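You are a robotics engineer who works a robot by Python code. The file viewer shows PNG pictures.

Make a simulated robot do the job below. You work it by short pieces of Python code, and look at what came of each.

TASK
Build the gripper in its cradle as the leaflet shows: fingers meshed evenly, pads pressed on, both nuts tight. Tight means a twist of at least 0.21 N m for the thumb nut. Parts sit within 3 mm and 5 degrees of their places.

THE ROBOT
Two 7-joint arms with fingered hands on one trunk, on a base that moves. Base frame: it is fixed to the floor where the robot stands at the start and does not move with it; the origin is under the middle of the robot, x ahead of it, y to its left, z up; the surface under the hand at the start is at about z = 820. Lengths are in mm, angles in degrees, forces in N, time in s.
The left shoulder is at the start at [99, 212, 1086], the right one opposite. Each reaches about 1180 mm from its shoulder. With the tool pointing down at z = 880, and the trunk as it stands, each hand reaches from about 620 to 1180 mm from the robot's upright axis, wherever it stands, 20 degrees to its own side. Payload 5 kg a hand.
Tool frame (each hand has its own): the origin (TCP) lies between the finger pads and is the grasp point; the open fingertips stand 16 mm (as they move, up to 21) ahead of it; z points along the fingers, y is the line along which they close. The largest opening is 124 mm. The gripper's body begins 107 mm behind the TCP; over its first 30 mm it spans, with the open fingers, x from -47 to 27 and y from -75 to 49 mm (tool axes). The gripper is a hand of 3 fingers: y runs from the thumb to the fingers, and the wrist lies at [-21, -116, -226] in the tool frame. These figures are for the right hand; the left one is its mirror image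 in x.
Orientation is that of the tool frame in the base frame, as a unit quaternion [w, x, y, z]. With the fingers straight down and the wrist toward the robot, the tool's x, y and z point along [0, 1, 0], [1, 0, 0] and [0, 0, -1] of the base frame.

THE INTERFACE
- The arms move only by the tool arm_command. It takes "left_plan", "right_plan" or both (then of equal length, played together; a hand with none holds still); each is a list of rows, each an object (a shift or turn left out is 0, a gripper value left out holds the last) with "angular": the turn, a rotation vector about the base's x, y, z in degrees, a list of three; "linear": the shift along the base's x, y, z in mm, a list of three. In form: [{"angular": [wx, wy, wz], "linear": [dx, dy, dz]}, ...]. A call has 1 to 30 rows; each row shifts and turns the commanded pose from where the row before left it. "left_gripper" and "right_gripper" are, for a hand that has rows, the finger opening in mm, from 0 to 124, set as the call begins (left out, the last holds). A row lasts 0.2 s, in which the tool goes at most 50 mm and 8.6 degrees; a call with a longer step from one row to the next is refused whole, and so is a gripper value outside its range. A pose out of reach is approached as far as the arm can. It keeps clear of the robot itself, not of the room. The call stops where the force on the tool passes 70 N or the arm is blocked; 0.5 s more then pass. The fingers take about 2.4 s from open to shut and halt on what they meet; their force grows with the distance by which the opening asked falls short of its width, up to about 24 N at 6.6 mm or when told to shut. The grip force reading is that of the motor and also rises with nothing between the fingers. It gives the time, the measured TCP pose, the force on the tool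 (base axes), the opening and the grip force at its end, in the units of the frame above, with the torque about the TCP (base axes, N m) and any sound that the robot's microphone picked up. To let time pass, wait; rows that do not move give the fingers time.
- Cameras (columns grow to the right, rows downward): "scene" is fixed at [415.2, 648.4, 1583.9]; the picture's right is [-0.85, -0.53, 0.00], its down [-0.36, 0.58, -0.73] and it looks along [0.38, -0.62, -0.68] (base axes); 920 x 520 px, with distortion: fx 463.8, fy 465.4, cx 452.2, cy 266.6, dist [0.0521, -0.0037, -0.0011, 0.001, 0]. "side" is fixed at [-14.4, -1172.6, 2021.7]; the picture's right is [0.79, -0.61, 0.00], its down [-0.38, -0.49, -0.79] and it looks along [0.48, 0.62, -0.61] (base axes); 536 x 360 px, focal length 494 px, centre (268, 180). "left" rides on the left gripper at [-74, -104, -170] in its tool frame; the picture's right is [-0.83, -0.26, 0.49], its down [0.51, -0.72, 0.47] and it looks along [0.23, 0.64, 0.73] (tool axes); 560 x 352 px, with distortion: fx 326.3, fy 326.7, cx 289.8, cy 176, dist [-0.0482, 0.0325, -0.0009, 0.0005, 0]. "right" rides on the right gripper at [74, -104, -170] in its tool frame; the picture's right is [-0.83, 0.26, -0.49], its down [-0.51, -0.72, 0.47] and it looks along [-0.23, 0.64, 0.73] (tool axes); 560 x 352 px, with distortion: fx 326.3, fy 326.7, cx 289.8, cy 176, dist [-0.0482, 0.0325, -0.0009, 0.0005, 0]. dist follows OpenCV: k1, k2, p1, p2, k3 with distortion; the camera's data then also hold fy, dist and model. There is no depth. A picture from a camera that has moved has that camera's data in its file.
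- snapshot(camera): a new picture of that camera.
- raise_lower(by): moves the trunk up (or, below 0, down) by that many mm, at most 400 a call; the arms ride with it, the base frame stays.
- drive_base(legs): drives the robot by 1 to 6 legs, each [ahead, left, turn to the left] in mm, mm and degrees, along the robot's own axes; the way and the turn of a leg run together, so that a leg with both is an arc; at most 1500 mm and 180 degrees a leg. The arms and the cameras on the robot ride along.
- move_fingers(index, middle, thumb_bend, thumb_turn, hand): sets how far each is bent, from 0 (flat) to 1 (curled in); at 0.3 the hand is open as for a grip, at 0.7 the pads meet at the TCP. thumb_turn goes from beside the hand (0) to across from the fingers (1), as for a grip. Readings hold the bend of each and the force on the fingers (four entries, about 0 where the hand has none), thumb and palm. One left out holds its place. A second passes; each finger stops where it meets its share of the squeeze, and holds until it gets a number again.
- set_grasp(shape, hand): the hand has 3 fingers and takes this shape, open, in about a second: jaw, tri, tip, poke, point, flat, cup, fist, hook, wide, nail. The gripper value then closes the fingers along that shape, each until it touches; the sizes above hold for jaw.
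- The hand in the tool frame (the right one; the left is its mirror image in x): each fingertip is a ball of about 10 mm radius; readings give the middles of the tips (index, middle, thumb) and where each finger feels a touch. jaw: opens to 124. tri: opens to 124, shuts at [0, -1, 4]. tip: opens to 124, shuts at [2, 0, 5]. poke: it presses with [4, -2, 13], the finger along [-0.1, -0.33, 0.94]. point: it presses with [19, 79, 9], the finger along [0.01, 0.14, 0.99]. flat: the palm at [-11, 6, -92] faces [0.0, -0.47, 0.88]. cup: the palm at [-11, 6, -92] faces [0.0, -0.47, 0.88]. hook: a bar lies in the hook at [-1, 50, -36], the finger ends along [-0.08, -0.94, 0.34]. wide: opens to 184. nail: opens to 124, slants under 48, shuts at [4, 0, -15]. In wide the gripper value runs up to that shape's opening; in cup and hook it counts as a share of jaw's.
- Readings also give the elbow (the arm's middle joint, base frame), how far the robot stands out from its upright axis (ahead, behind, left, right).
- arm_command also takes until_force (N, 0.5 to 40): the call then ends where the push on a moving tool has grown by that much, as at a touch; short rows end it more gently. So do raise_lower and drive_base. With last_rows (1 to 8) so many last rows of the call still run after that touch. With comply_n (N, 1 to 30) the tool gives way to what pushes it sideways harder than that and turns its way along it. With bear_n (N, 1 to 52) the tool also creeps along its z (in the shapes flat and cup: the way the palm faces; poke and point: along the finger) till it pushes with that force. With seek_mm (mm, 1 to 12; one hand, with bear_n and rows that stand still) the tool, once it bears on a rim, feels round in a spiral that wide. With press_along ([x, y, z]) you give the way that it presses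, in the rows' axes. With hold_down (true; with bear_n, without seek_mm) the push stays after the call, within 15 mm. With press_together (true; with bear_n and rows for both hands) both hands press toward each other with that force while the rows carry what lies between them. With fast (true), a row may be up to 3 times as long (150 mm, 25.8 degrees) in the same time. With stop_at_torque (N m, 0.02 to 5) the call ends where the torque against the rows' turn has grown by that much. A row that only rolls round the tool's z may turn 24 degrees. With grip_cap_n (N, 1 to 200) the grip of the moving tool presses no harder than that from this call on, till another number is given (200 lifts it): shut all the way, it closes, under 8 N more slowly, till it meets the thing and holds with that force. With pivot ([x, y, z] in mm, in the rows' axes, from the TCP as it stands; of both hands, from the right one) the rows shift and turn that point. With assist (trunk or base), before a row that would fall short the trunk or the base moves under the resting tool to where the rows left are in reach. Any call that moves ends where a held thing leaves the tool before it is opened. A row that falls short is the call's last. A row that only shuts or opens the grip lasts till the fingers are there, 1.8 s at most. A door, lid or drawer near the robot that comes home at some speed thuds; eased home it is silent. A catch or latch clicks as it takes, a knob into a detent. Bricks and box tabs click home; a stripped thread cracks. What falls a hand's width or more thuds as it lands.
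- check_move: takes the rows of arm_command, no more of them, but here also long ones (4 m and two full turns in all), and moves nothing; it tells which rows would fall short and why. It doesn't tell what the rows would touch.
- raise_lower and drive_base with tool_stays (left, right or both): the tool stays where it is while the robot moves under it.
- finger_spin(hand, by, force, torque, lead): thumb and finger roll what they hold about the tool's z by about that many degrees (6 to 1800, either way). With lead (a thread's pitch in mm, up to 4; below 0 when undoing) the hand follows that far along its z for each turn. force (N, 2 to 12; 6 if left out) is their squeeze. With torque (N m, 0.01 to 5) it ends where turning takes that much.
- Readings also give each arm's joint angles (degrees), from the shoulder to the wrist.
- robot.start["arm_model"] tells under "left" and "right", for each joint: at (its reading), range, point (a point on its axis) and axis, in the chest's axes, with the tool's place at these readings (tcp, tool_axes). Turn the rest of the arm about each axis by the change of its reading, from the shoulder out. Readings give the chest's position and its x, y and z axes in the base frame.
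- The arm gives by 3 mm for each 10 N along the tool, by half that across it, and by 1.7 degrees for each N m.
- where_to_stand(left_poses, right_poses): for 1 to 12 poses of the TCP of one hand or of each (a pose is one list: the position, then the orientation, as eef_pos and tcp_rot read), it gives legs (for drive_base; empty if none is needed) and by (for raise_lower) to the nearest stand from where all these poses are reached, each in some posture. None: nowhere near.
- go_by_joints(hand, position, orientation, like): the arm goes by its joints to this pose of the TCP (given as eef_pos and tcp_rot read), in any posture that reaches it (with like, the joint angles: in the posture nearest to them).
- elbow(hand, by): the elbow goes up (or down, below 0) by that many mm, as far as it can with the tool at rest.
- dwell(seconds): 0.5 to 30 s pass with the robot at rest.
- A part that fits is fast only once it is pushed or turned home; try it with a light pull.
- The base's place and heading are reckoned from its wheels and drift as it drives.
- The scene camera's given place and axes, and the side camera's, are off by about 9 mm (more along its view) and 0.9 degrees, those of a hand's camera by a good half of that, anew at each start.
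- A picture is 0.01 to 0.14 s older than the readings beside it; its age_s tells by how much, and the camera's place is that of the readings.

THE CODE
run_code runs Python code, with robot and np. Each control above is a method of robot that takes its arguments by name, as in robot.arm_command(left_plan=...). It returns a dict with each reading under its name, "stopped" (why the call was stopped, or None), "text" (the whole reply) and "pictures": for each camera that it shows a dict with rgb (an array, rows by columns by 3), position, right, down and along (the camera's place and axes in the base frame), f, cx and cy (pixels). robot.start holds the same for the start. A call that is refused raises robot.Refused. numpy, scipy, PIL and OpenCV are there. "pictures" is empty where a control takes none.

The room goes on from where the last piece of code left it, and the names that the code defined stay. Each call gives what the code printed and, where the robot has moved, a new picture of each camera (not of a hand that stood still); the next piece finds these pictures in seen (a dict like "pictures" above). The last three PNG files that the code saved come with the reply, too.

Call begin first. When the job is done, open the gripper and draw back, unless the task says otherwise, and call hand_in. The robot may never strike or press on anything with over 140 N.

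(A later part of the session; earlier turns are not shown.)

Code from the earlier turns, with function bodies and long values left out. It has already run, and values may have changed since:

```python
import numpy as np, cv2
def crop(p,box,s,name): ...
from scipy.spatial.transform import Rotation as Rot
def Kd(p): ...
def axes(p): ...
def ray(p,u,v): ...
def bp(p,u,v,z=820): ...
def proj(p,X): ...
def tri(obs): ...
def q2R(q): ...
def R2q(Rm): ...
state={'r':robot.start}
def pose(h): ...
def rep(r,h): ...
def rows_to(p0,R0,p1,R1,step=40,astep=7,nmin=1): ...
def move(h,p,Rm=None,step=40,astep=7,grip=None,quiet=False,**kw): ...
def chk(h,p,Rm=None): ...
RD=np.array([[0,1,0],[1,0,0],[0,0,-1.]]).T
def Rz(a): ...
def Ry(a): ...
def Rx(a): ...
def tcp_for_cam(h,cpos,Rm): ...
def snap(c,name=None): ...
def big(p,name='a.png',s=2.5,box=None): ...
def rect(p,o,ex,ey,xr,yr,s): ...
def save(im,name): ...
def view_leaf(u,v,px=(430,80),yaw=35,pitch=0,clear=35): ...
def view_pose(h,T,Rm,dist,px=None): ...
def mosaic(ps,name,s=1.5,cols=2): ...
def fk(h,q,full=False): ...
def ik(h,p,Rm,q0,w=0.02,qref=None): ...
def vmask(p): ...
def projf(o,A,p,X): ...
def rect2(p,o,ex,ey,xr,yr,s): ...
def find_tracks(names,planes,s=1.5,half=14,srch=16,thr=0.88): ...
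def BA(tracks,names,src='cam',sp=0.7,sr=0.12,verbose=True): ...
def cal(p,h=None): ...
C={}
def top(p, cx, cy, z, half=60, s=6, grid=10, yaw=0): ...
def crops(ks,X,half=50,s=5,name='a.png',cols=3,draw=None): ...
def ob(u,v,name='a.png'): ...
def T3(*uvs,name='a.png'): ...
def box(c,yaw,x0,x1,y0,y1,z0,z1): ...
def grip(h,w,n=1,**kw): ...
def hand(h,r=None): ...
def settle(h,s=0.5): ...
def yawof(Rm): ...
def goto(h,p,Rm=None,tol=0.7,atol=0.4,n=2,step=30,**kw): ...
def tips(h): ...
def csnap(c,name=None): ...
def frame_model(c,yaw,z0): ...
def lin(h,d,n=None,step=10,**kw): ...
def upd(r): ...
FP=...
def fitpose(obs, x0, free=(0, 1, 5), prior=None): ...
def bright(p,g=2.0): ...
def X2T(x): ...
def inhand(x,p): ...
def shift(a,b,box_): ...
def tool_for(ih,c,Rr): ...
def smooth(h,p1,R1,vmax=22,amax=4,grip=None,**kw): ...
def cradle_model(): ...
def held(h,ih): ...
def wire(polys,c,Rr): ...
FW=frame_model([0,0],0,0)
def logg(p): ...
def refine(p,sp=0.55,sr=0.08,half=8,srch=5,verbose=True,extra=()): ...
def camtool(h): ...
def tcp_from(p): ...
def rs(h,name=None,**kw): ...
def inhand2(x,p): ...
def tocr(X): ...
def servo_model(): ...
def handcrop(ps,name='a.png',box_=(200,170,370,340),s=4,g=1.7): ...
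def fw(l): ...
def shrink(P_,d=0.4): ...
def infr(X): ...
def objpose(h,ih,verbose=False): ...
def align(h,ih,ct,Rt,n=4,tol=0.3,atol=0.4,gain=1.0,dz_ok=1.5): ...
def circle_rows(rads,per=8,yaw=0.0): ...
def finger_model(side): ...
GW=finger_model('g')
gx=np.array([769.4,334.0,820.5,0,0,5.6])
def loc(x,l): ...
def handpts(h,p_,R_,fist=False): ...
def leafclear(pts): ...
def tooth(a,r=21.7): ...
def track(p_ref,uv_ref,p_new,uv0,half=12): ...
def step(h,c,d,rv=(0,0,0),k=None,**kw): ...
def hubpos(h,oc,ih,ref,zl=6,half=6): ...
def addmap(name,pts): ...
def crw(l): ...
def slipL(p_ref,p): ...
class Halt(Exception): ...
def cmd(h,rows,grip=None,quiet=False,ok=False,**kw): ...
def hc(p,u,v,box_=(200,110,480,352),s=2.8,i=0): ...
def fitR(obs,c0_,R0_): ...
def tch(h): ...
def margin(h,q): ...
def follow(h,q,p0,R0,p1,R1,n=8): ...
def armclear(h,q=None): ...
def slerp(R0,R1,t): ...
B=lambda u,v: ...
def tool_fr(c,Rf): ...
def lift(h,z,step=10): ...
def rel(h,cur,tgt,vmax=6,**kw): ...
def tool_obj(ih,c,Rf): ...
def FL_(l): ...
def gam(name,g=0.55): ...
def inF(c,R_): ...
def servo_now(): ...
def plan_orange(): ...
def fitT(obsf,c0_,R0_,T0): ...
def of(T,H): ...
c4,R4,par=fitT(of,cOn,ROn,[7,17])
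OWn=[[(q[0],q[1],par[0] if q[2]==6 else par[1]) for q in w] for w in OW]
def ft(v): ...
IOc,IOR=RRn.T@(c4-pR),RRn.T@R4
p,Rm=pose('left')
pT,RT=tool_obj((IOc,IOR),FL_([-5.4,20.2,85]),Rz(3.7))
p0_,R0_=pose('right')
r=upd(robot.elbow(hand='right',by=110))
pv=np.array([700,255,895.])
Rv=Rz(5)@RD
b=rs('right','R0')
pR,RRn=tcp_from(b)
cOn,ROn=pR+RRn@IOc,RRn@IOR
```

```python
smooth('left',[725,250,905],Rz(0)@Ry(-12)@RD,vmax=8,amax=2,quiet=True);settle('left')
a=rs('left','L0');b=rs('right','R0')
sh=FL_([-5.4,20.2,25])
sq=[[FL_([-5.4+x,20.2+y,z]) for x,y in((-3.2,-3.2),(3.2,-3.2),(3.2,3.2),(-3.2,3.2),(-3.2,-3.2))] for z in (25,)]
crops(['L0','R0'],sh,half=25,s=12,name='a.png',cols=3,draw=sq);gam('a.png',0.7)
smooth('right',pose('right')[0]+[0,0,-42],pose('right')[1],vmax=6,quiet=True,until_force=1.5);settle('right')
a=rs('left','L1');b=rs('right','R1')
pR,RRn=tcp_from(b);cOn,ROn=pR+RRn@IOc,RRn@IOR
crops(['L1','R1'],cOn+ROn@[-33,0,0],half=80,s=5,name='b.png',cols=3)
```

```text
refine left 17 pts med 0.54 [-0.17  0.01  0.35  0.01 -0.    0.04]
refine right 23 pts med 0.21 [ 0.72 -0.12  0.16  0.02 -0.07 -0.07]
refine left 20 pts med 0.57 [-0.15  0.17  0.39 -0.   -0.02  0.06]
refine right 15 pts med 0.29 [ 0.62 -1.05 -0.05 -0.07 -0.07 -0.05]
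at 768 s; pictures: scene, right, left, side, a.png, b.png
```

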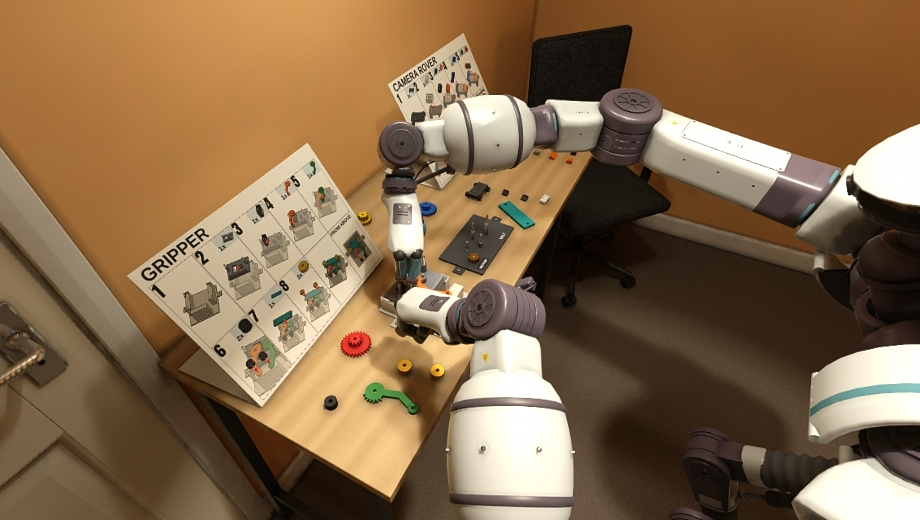

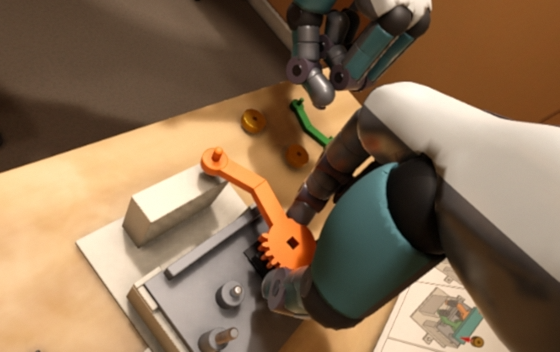

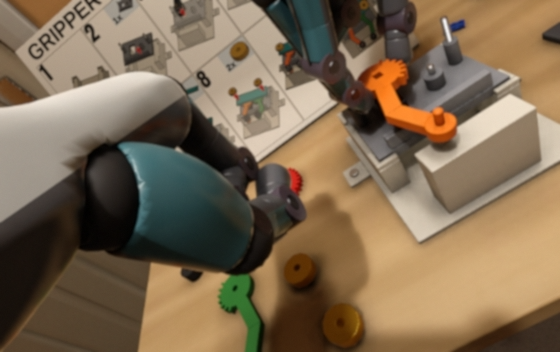

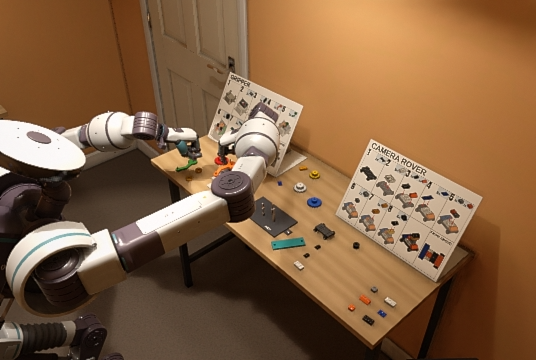

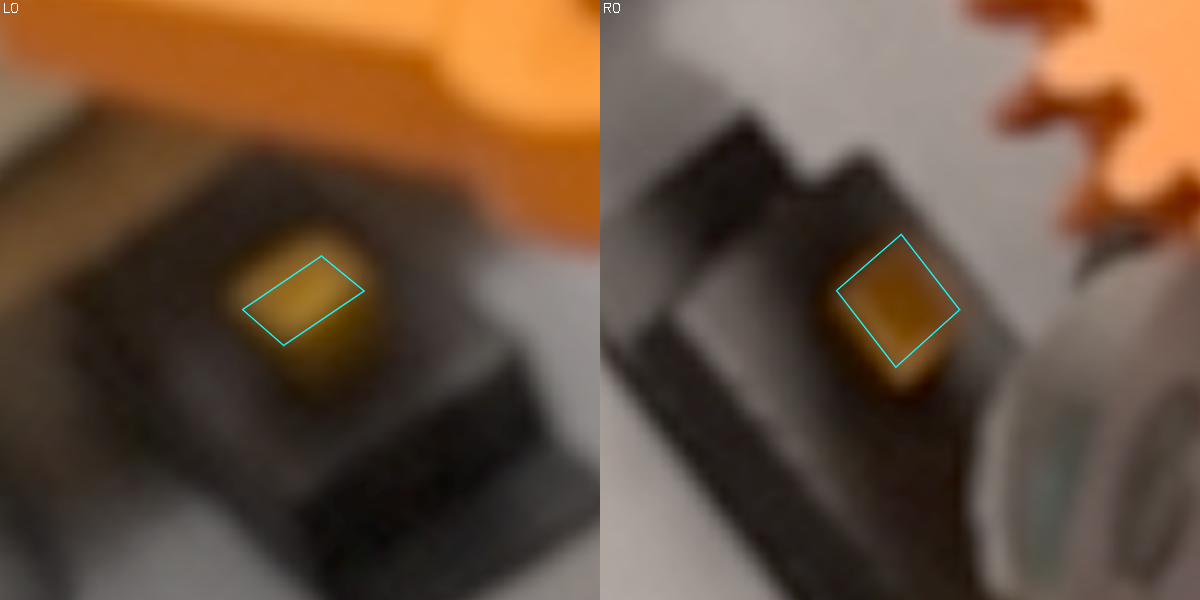

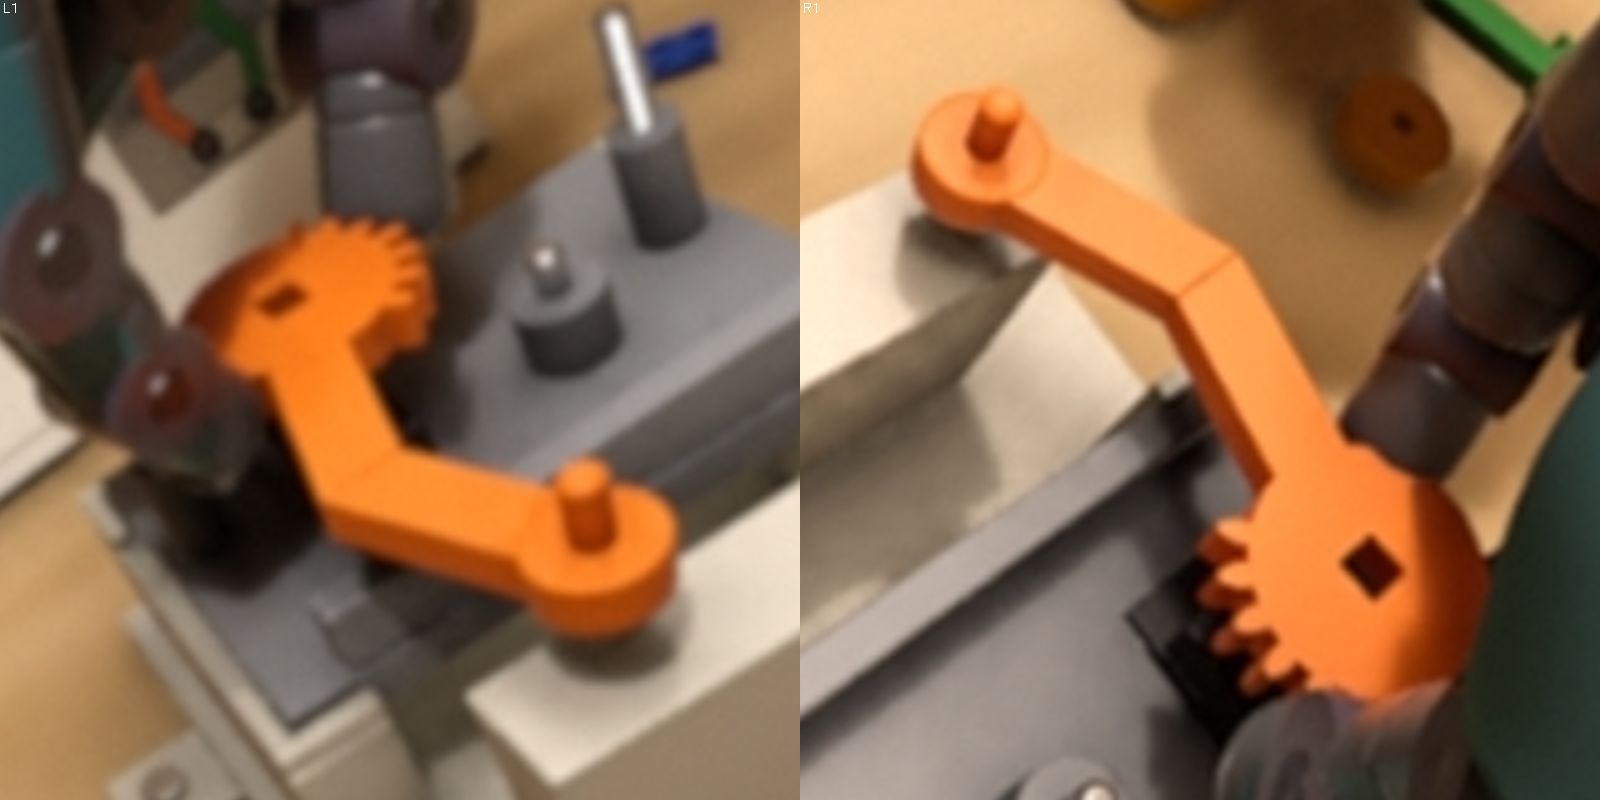

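```python
print('shaft',infr(tri([ob(299,280),ob(902,295)])[0]),tri([ob(299,280),ob(902,295)])[1])
T=7.9;H=18
oO=[((0,0,T),B(281,298)),((-45.2,19.2,T),B(318,497)),((-45.2,6.6,T),B(404,447)),((-78,0,H),B(585,476)),((-78,0,T),B(597,532)),
((3.4,3.4,T),B(1406,571)),((-3.4,3.4,T),B(1372,533)),((3.4,-3.4,T),B(1374,603)),((-3.4,-3.4,T),B(1340,566)),((-45.2,19.2,T),B(1238,252)),((-45.2,6.6,T),B(1176,297)),((-78,0,H),B(1001,103)),((-78,0,T),B(984,149))]
c5,R5=fitR(oO,cOn,ROn);print(inF(c5,R5),infr(c5+R5@[-78,0,0]))
for nm,X,uv in(('pin',FP['pin'],B(546,257)),('studR',FP['studR'],B(611,14))): print(nm,proj(C['L1'],FL_(X))[0],uv[1:])
crops(['L1','R1'],cOn+ROn@[-33,0,0],half=80,s=5,name='b.png',cols=3,draw=wire(OWn,c5,R5)+wire(FW,FL_([0,0,0]),Rz(3.7)))
```

```text
shaft [-5.5 19.8 26.6] [0.1, 0.1]
fit [824.93 129.11 896.43] drot [ 4.96 -3.77  2.39] rms 0.34
(array([-5.5, 21. , 39.9]), array([ 4.8, -4.4,  2.5])) [-83.2  17.9  33.8]
pin [429.8  65.6] (np.float64(430.2), np.float64(66.4))
studR [442.8  16.8] (np.float64(443.2), np.float64(17.8))
at 768 s; pictures: b.png
```

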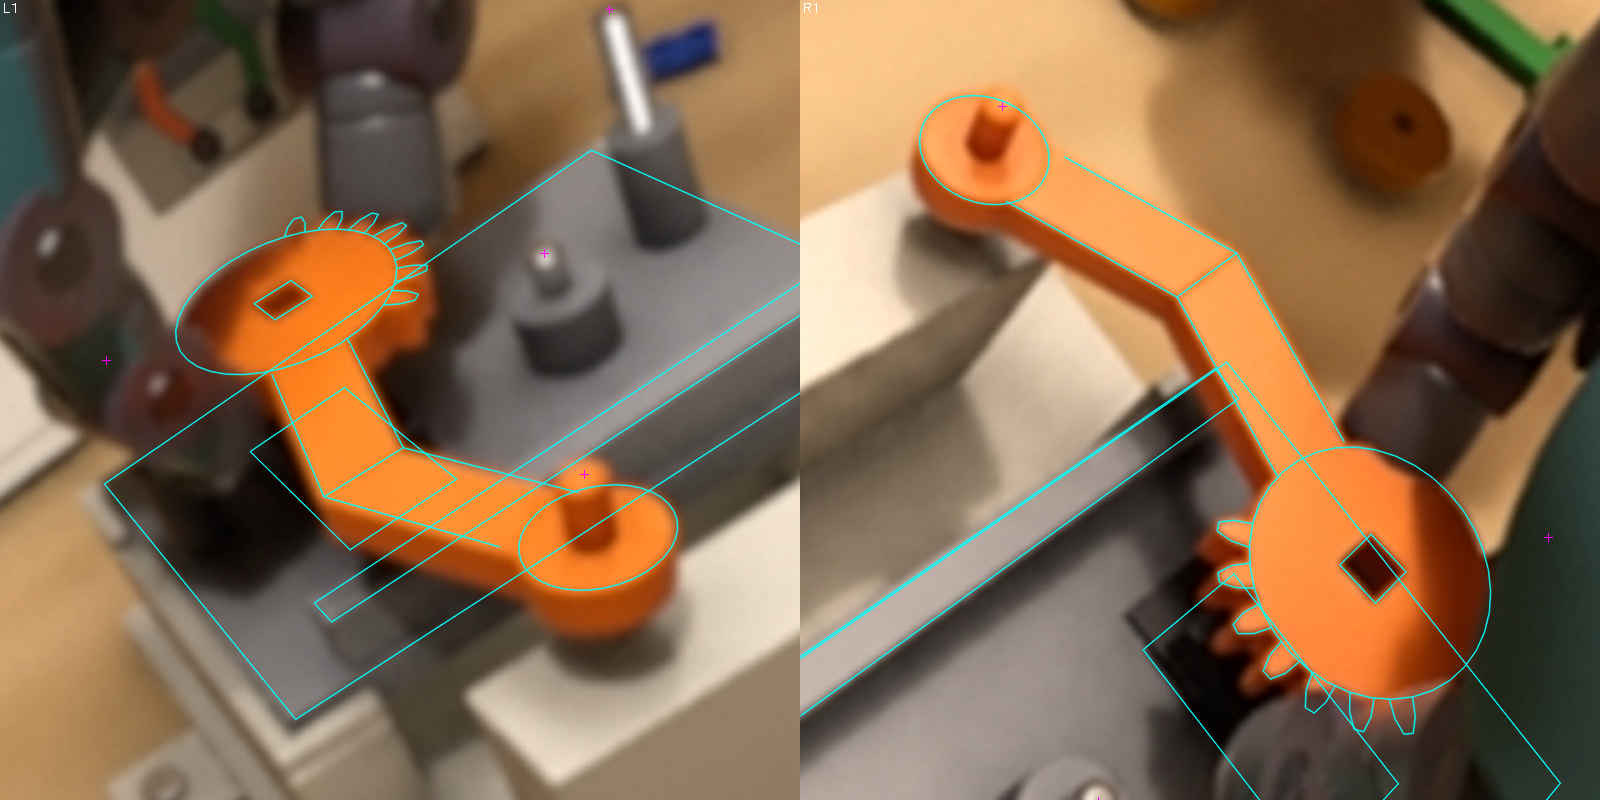

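```python
IOc,IOR=RRn.T@(c5-pR),RRn.T@R5
SH=np.array([-5.5,19.8,26.6])
ct=FL_([SH[0],SH[1],30]);Rt=Rz(3.7)
r=step('right',c5+pose('right')[0]-pR,ct-c5,Rot.from_matrix(Rt@R5.T).as_rotvec(degrees=True));print(state['r']['right_mean force'],tch('right'))
a=rs('left','L1');b=rs('right','R1')
pR,RRn=tcp_from(b);cOn,ROn=pR+RRn@IOc,RRn@IOR;print(inF(cOn,ROn))
crops(['L1','R1'],ct+Rt@[-33,0,0],half=80,s=5,name='b.png',cols=3,draw=wire(OWn,ct,Rt))
```

```text
[-0.32, 0.07, 0.01] [[2.9, 18.3, 5.2], None, [1.3, -20.5, 3.5]]
refine left 17 pts med 0.61 [-0.26  0.12  0.46  0.02 -0.03  0.03]
refine right 12 pts med 0.35 [ 0.66 -0.75  0.34 -0.02 -0.09  0.  ]
(array([-5.4, 20.1, 29.9]), array([ 0.2, -0.2,  0.1]))
at 770 s; pictures: scene, right, side, b.png
```

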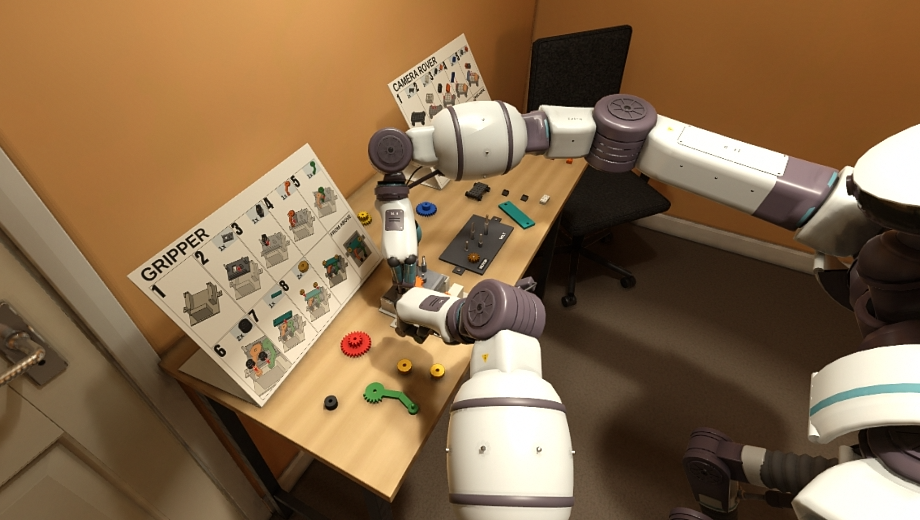

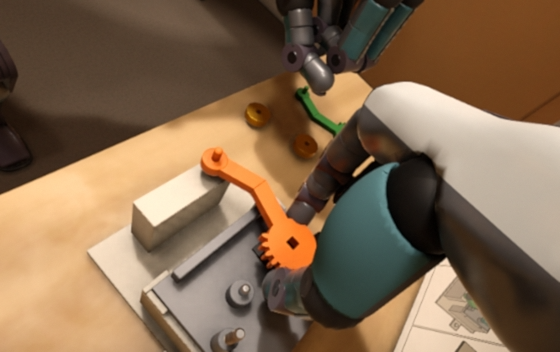

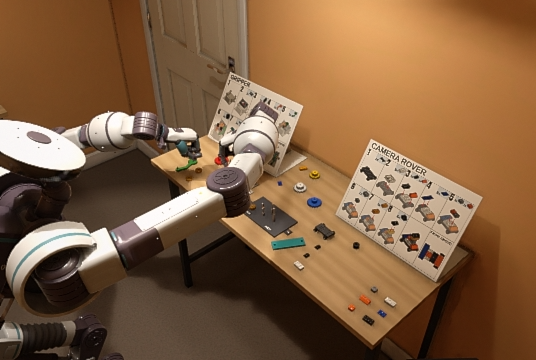

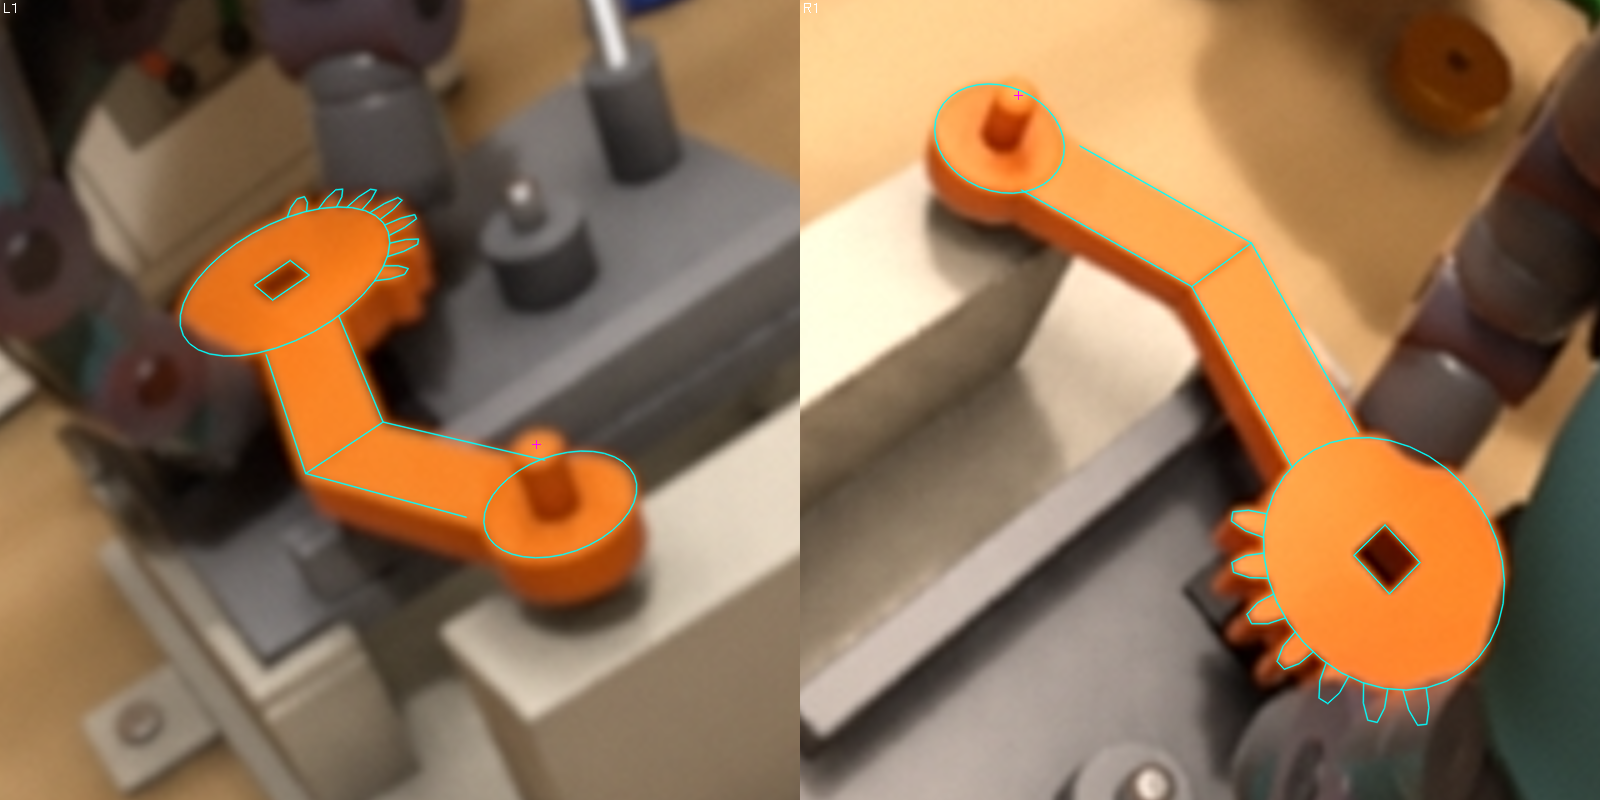

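```python
def or_now():
    b=rs('right','R1');pR,RRn=tcp_from(b);return inF(pR+RRn@IOc,RRn@IOR)
for i in range(10):
    r=lin('right',[0,0,-1.3],n=1,quiet=True);r=settle('right');print(pose('right')[0],r['right_mean force'],r['right_ft_torque'],tch('right'))
    if r['right_mean force'][2]>0.8: break
o=or_now();print(o);a=rs('left','L1')
ct=FL_([SH[0],SH[1],o[0][2]])
crops(['L1','R1'],ct+Rt@[-33,0,0],half=80,s=5,name='b.png',cols=3,draw=wire(OWn,ct,Rt))
```

```text
[826.7 126.3 895.3] [0.02, 0.06, 0.01] [-0.01, -0.02, 0.02] [[2.3, 18.9, 5.0], None, [1.2, -20.0, 4.1]]
[827.6 127.7 893.6] [0.0, 0.09, -0.07] [0.01, 0.02, -0.04] [[1.7, 19.1, 5.1], None, [0.8, -19.8, 3.7]]
[827.4 126.5 893.5] [0.11, -0.33, 0.66] [-0.01, 0.0, 0.02] [[3.0, 19.1, 5.6], None, [0.6, -20.1, 4.1]]
[826.9 126.8 891.4] [-0.12, -0.16, -0.07] [0.01, -0.03, -0.02] [[3.1, 19.1, 4.6], None, [0.7, -19.9, 4.5]]
[827. 127. 890.] [-0.35, 0.1, 0.02] [-0.03, -0.04, -0.04] [[3.7, 19.2, 5.0], None, [1.1, -20.1, 3.9]]
[827.6 126.9 888.7] [0.0, -0.41, -0.06] [-0.02, -0.03, 0.01] [[2.8, 18.5, 4.4], None, [0.4, -19.8, 3.7]]
[829.  126.5 887.2] [0.28, -0.17, 0.2] [0.0, 0.0, 0.01] [[3.0, 20.2, 5.4], None, [1.5, -20.5, 4.1]]
[827.2 128.5 886.6] [-0.07, -0.14, -0.27] [0.02, -0.06, 0.01] [[2.3, 19.7, 4.7], None, [1.1, -20.6, 4.5]]
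[827.8 126.6 885.6] [0.29, -0.08, 1.12] [-0.02, -0.04, -0.02] [[1.7, 19.2, 5.0], None, [0.9, -20.0, 4.8]]
refine right 9 pts med 0.75 [ 0.34 -0.89  0.06 -0.05 -0.05  0.04]
(array([-5.6, 20.1, 18.9]), array([ 0.1, -0.2,  0.1]))
refine left 15 pts med 0.62 [-0.2   0.03  0.41  0.02 -0.02  0.02]
at 779 s; pictures: scene, right, side, b.png
```

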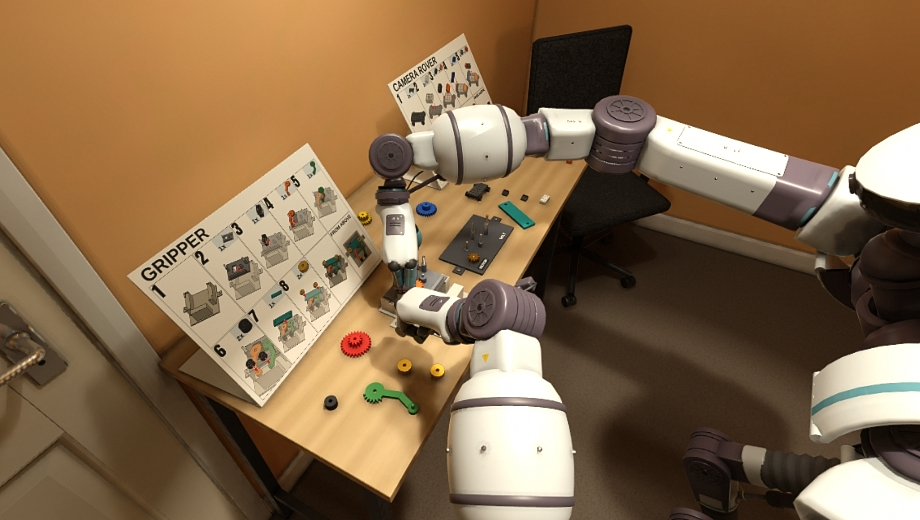

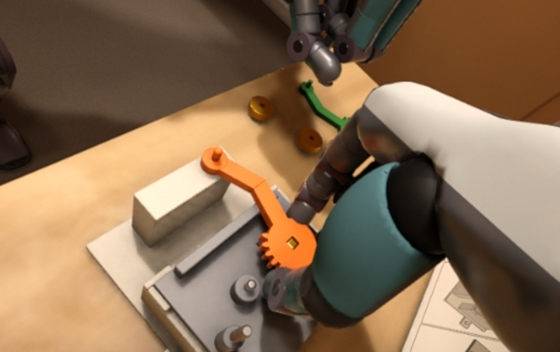

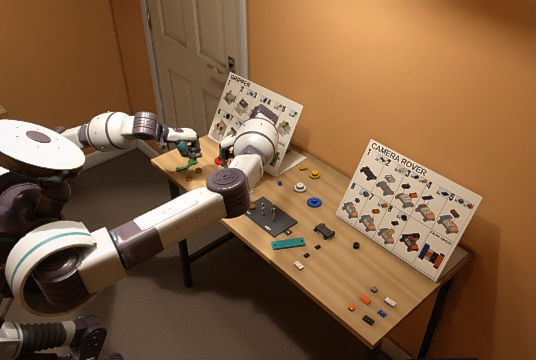

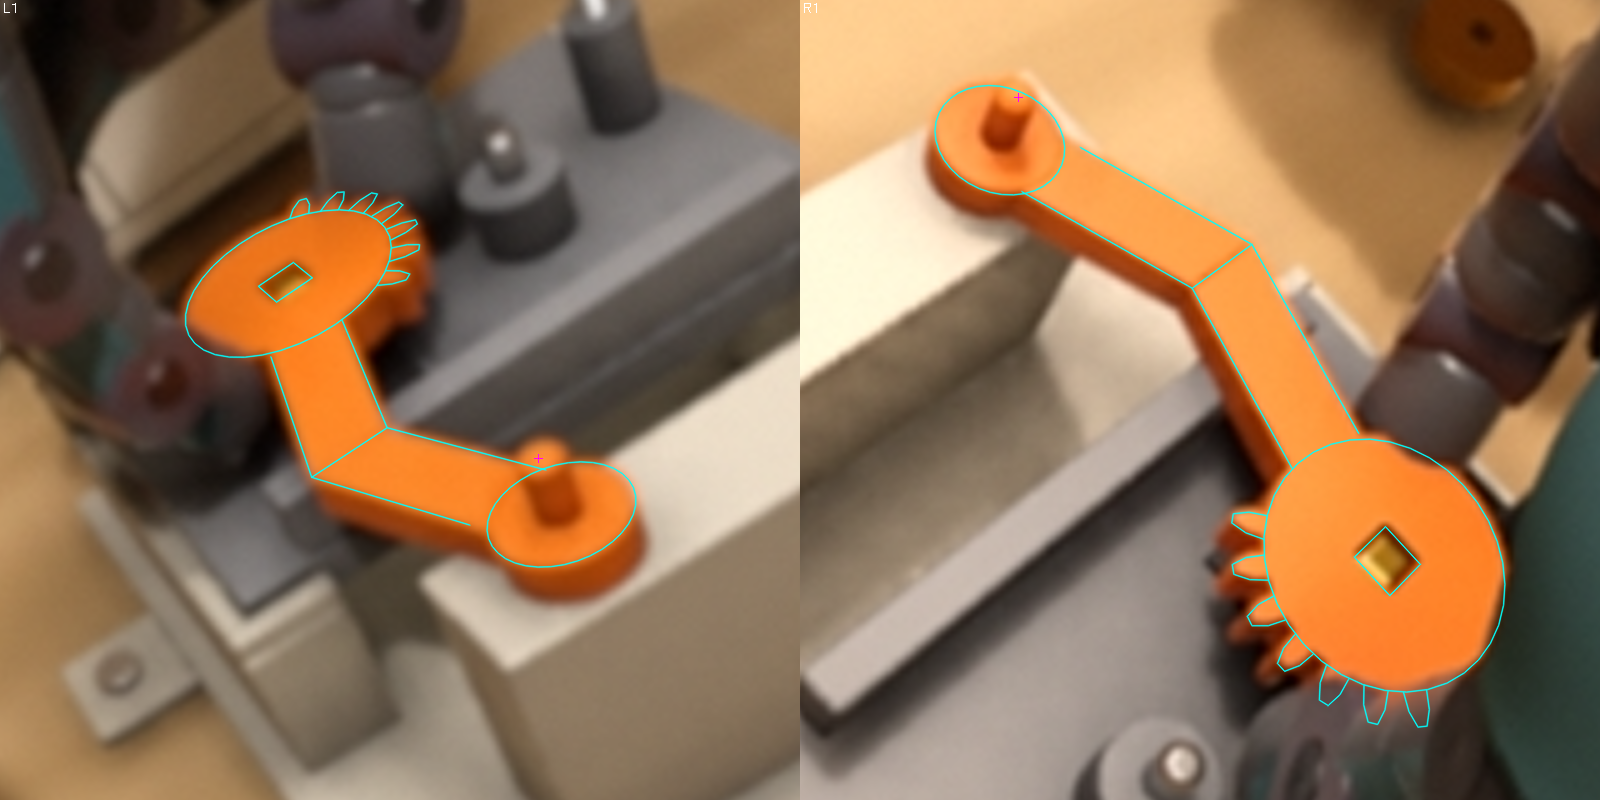

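```python
r=grip('right',43,n=3,ok=True);hand('right');print(r['right_force'])
r=lin('right',[0,0,8],n=4,quiet=True,ok=True);hand('right')
lift('right',915,step=5);lift('right',965,step=10);settle('right');print(pose('right')[0])
a=rs('left','L1');b=rs('right','R1')
ct=FL_([SH[0],SH[1],18.7])
crops(['L1','R1'],ct+Rt@[-25,-15,0],half=80,s=5,name='b.png',cols=3,draw=wire(OWn,ct,Rt)+wire(FW,FL_([0,0,0]),Rz(3.7)))
```

```text
tip w 41.7 gf 0.1 tips [[0.5, 30.7, 4.0], [-13.3, -4.5, -59.5], [0.1, -32.4, 4.1]] ff [0.0, 0.0, 0.0, 0.0, 0.0, 0.0] bend [0.55, 0.94, 0.57, 1.0] {}
[0.5, 0.4, -0.2]
tip w 41.7 gf 0.0 tips [[0.5, 30.7, 4.0], [-13.2, -4.9, -56.4], [0.1, -32.4, 4.1]] ff [0.1, 0.0, 0.0, 0.0, 0.1, 0.1] bend [0.55, 0.93, 0.57, 1.0] {}
[827.  126.  964.3]
refine left 38 pts med 0.55 [-0.11  0.1   0.38 -0.01 -0.02  0.02]
refine right 19 pts med 0.2 [ 1.17 -0.49 -0.21 -0.06 -0.12 -0.08]
at 785 s; pictures: scene, right, side, b.png
```

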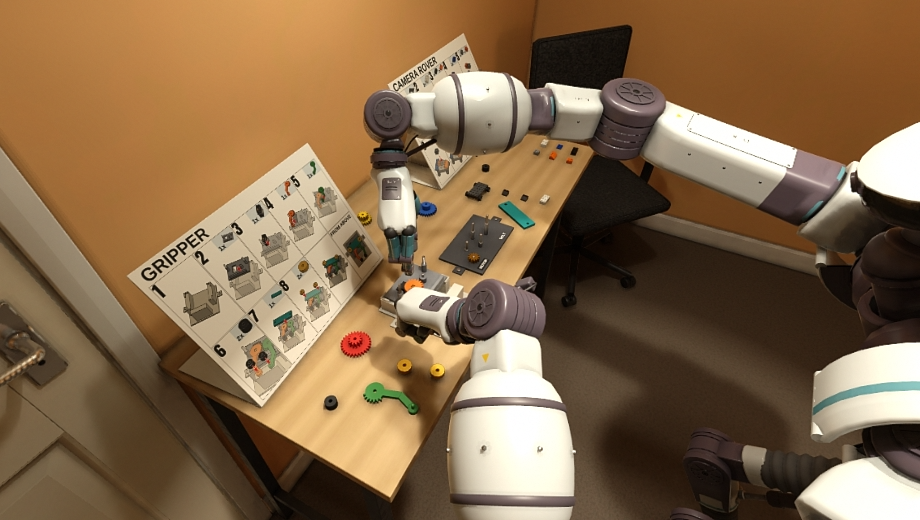

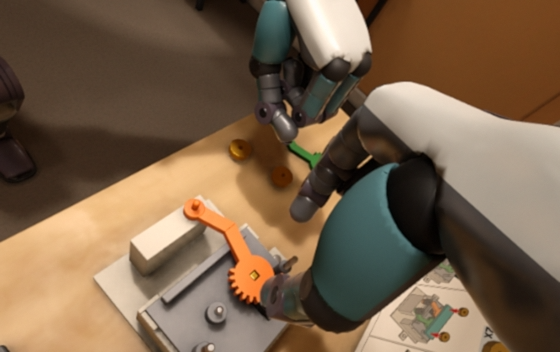

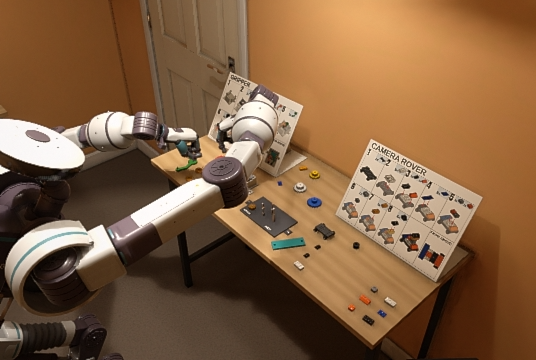

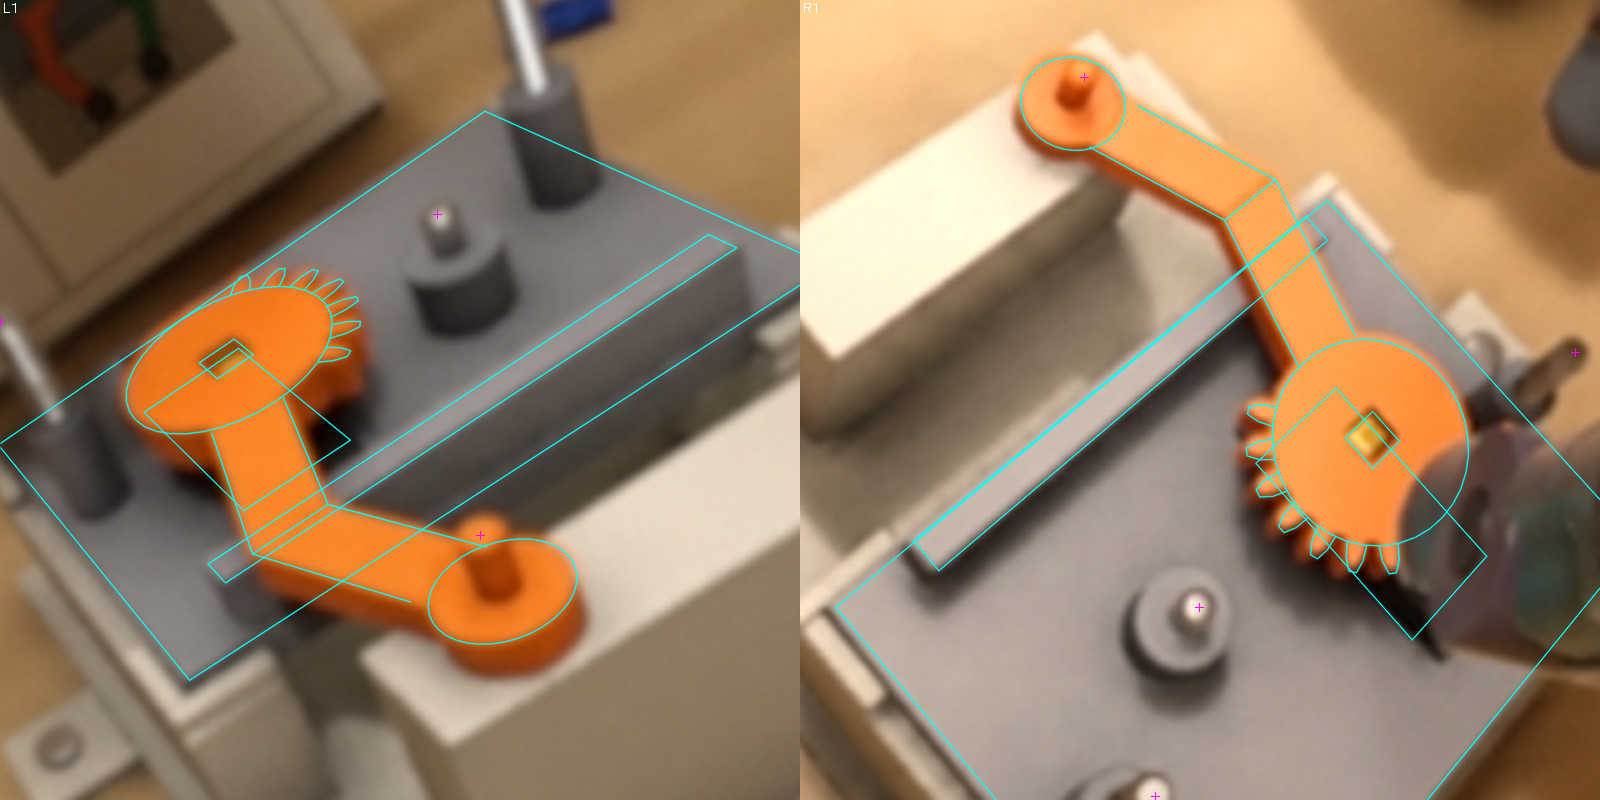

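```python
smooth('right',[830,20,1000],Rz(85)@RD,vmax=15,amax=4,quiet=True)
smooth('left',[745,275,940],Rz(-20)@RD,vmax=10,amax=3,quiet=True)
r=upd(robot.set_grasp(shape='tip',hand='left'));r=grip('left',40,n=2,grip_cap_n=5)
a=rs('left','L0')
smooth('left',[752,265,885],Rz(-20)@RD,vmax=10,amax=3,quiet=True);settle('left')
a=rs('left','L1');b=rs('right','R0')
N1=np.array([752.6,264.8,832.])
crops(['L0','L1','R0'],N1,half=35,s=8,name='b.png',cols=3);gam('b.png',0.7)
print(gx,len(GW))
```

```text
refine left 58 pts med 0.46 [-0.2   0.06  0.28 -0.01 -0.01  0.03]
refine left 28 pts med 0.56 [ 0.62 -0.33  0.38 -0.03 -0.1  -0.01]
refine right 17 pts med 0.35 [-0.05 -0.97 -0.36 -0.12 -0.   -0.08]
[769.4 334.  820.5   0.    0.    5.6] 14
at 797 s; pictures: scene, right, left, side, b.png
```

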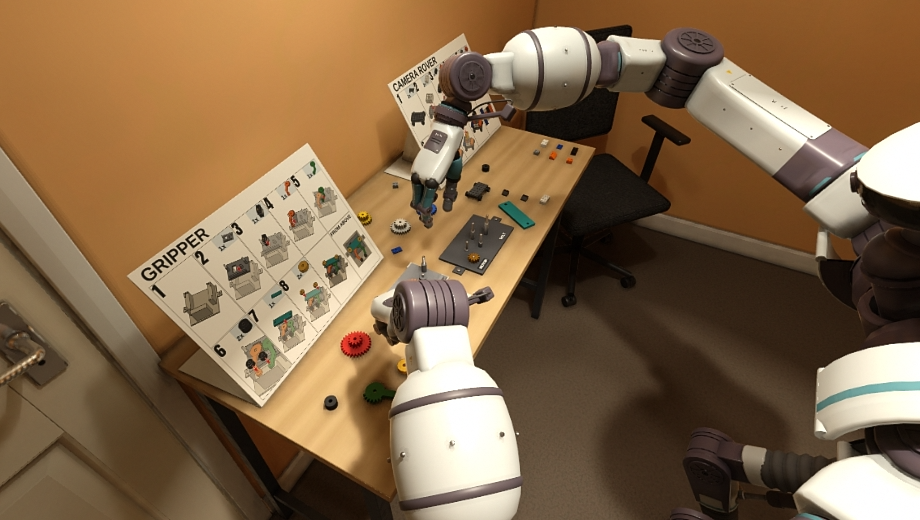

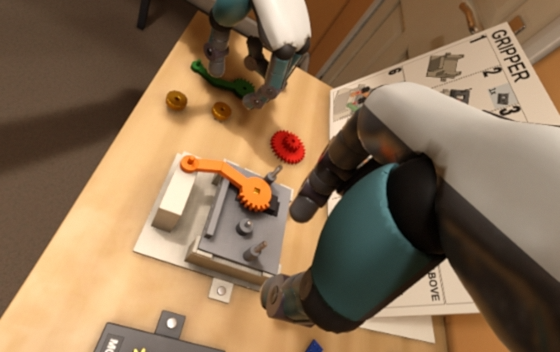

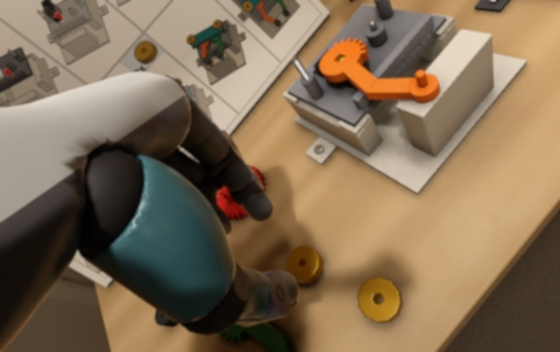

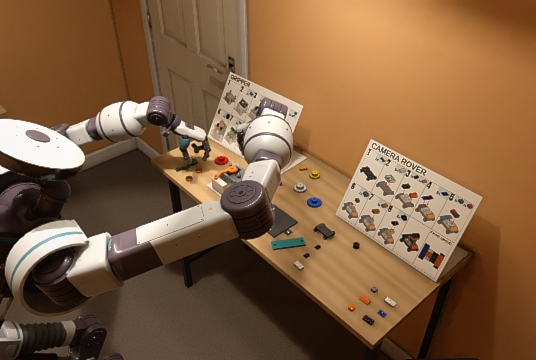

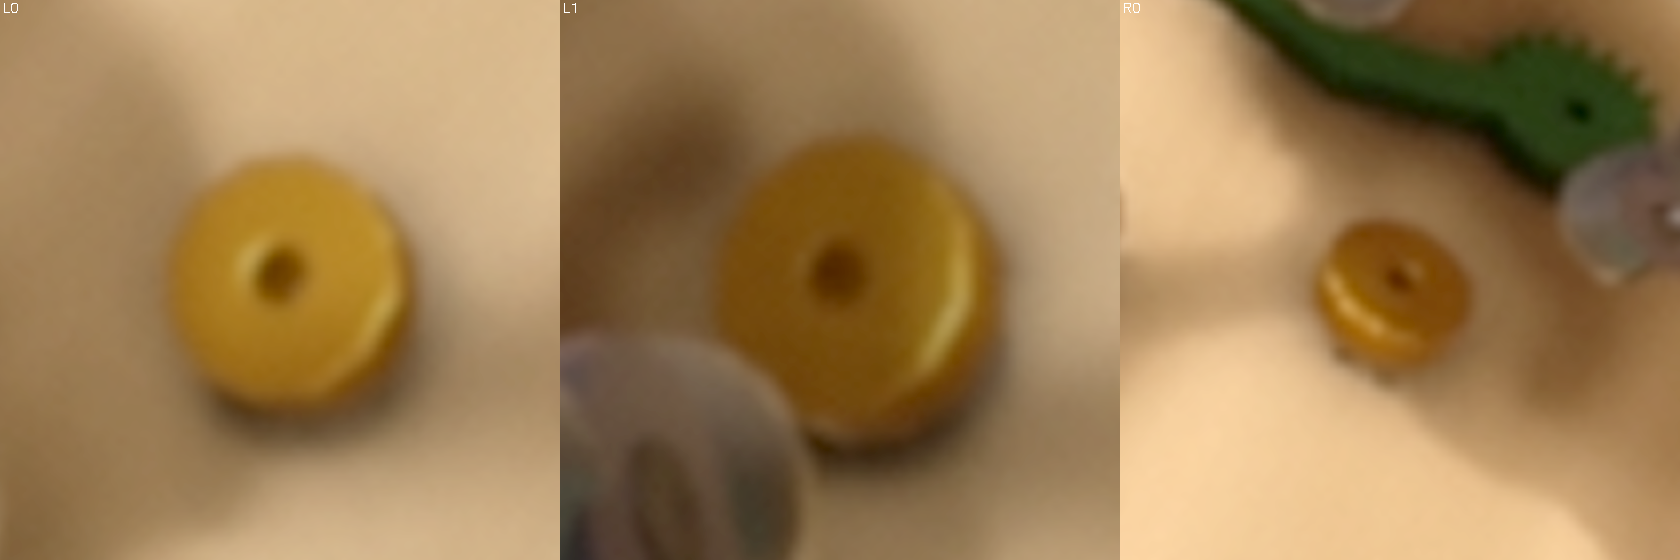

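```python
N1,e=tri([B(281,273),B(837,273),B(1400,278)]);print(N1,e)
Rn=Rz(-20)@RD
pn=np.array([N1[0],N1[1],840])-Rn@np.array([-0.8,-0.6,0])
pL,RLn=tcp_from(a);rel('left',(pL,RLn),(pn,Rn),vmax=5,until_force=1.5)
a=rs('left','L1');pL,RLn=tcp_from(a);print(pL-pn)
for i in range(5):
    d=pn-pL if i==0 else np.zeros(3)
    r=lin('left',[d[0],d[1],-1.2],n=1,quiet=True);r=settle('left');print(pose('left')[0],r['left_mean force'],tch('left'))
    if r['left_mean force'][2]>0.7 or tch('left'): break
r=grip('left',0,n=5,grip_cap_n=4);r=settle('left');hand('left');print(r['left_mean force'])
a=rs('left','L1');b=rs('right','R0');pL,RLn=tcp_from(a);print(pL)
crops(['L1','R0'],N1,half=45,s=8,name='b.png',cols=3);gam('b.png',0.7)
```

```text
[753.1 264.3 832.4] [0.4, 0.3, 0.2]
refine left 18 pts med 0.55 [-0.07  0.13 -0.48 -0.03 -0.02 -0.02]
[0.1 0.6 0.5]
[752.2 263.2 839.5] [0.13, -0.15, 0.0] None
[751.9 265.  837.4] [0.21, 0.01, 0.14] None
[752.4 263.1 836.6] [-0.05, -0.51, 0.68] [None, None, [-5.4, -34.8, 15.9]]
tip w 23.0 gf 4.1 tips [[-2.0, 22.6, 5.5], [11.9, -4.9, -66.0], [0.3, -21.2, 3.5]] ff [3.4, 0.1, 0.1, 0.0, 4.4, 0.0] bend [0.61, 0.98, 0.63, 1.0] {'left_touch': [[0.3, 14.0, 5.3], None, [-2.6, -13.9, 6.1]]}
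[-0.37, -0.29, 1.03]
refine left 15 pts med 0.5 [-0.41  0.39  0.49 -0.02 -0.04  0.03]
refine right 13 pts med 0.33 [-0.06 -0.9  -0.29 -0.11  0.01 -0.08]
[754.4 264.4 837. ]
at 806 s; pictures: scene, left, side, b.png
```

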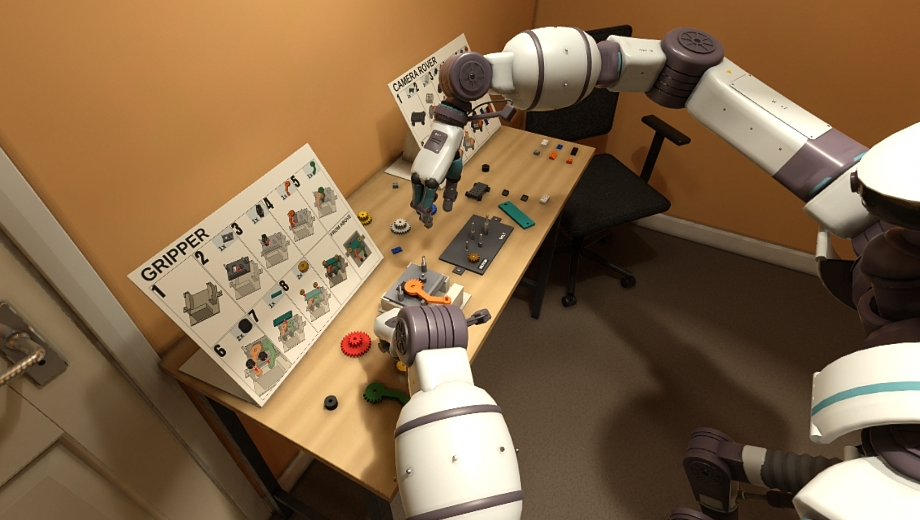

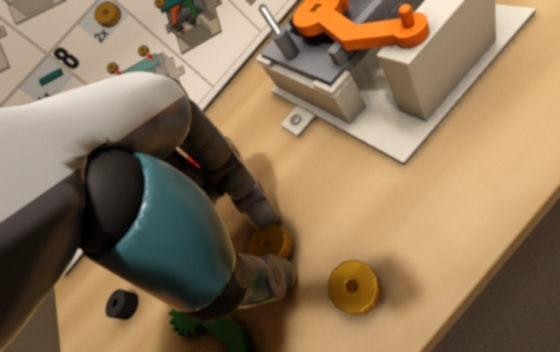

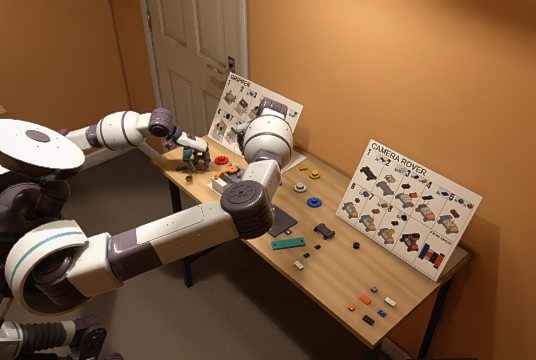

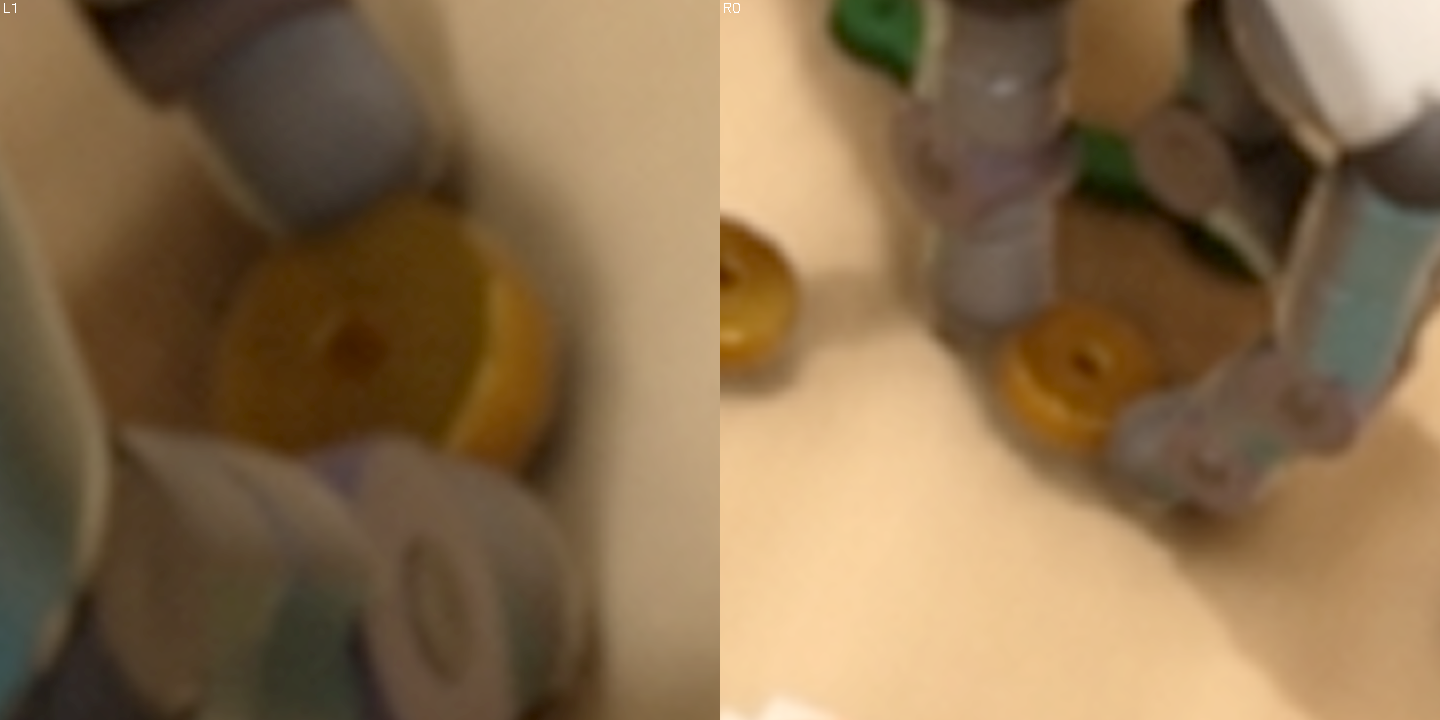

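```python
r=grip('left',0,n=3,grip_cap_n=7);hand('left')
r=lin('left',[0,0,6],n=3,quiet=True);r=settle('left',1.5);hand('left');print(r['left_mean force'])
a=rs('left','L2');b=rs('right','R1')
crops(['L1','L2','R0','R1'],N1,half=45,s=5,name='b.png',cols=4);gam('b.png',0.7)
```

```text
tip w 22.2 gf 6.9 tips [[-2.2, 20.7, 4.6], [12.2, -3.4, -70.7], [0.3, -21.2, 3.5]] ff [6.4, 0.0, 0.1, 0.0, 6.5, 0.0] bend [0.62, 1.0, 0.64, 1.0] {'left_touch': [[0.0, 14.1, 5.3], None, [-1.5, -12.7, 4.8]]}
tip w 21.7 gf 6.9 tips [[-2.2, 20.7, 4.6], [12.7, -2.5, -71.1], [0.3, -21.2, 3.5]] ff [6.2, 0.0, 0.0, 0.1, 6.2, 0.0] bend [0.62, 1.0, 0.64, 1.0] {'left_touch': [[-0.1, 14.0, 5.2], None, [-2.6, -13.6, 4.3]]}
[0.08, 0.11, -0.5]
refine left 18 pts med 0.58 [ 1.62  0.24 -0.79  0.02 -0.05 -0.  ]
refine right 15 pts med 0.33 [-0.08 -1.05 -0.32 -0.12  0.   -0.08]
at 809 s; pictures: scene, left, side, b.png
```

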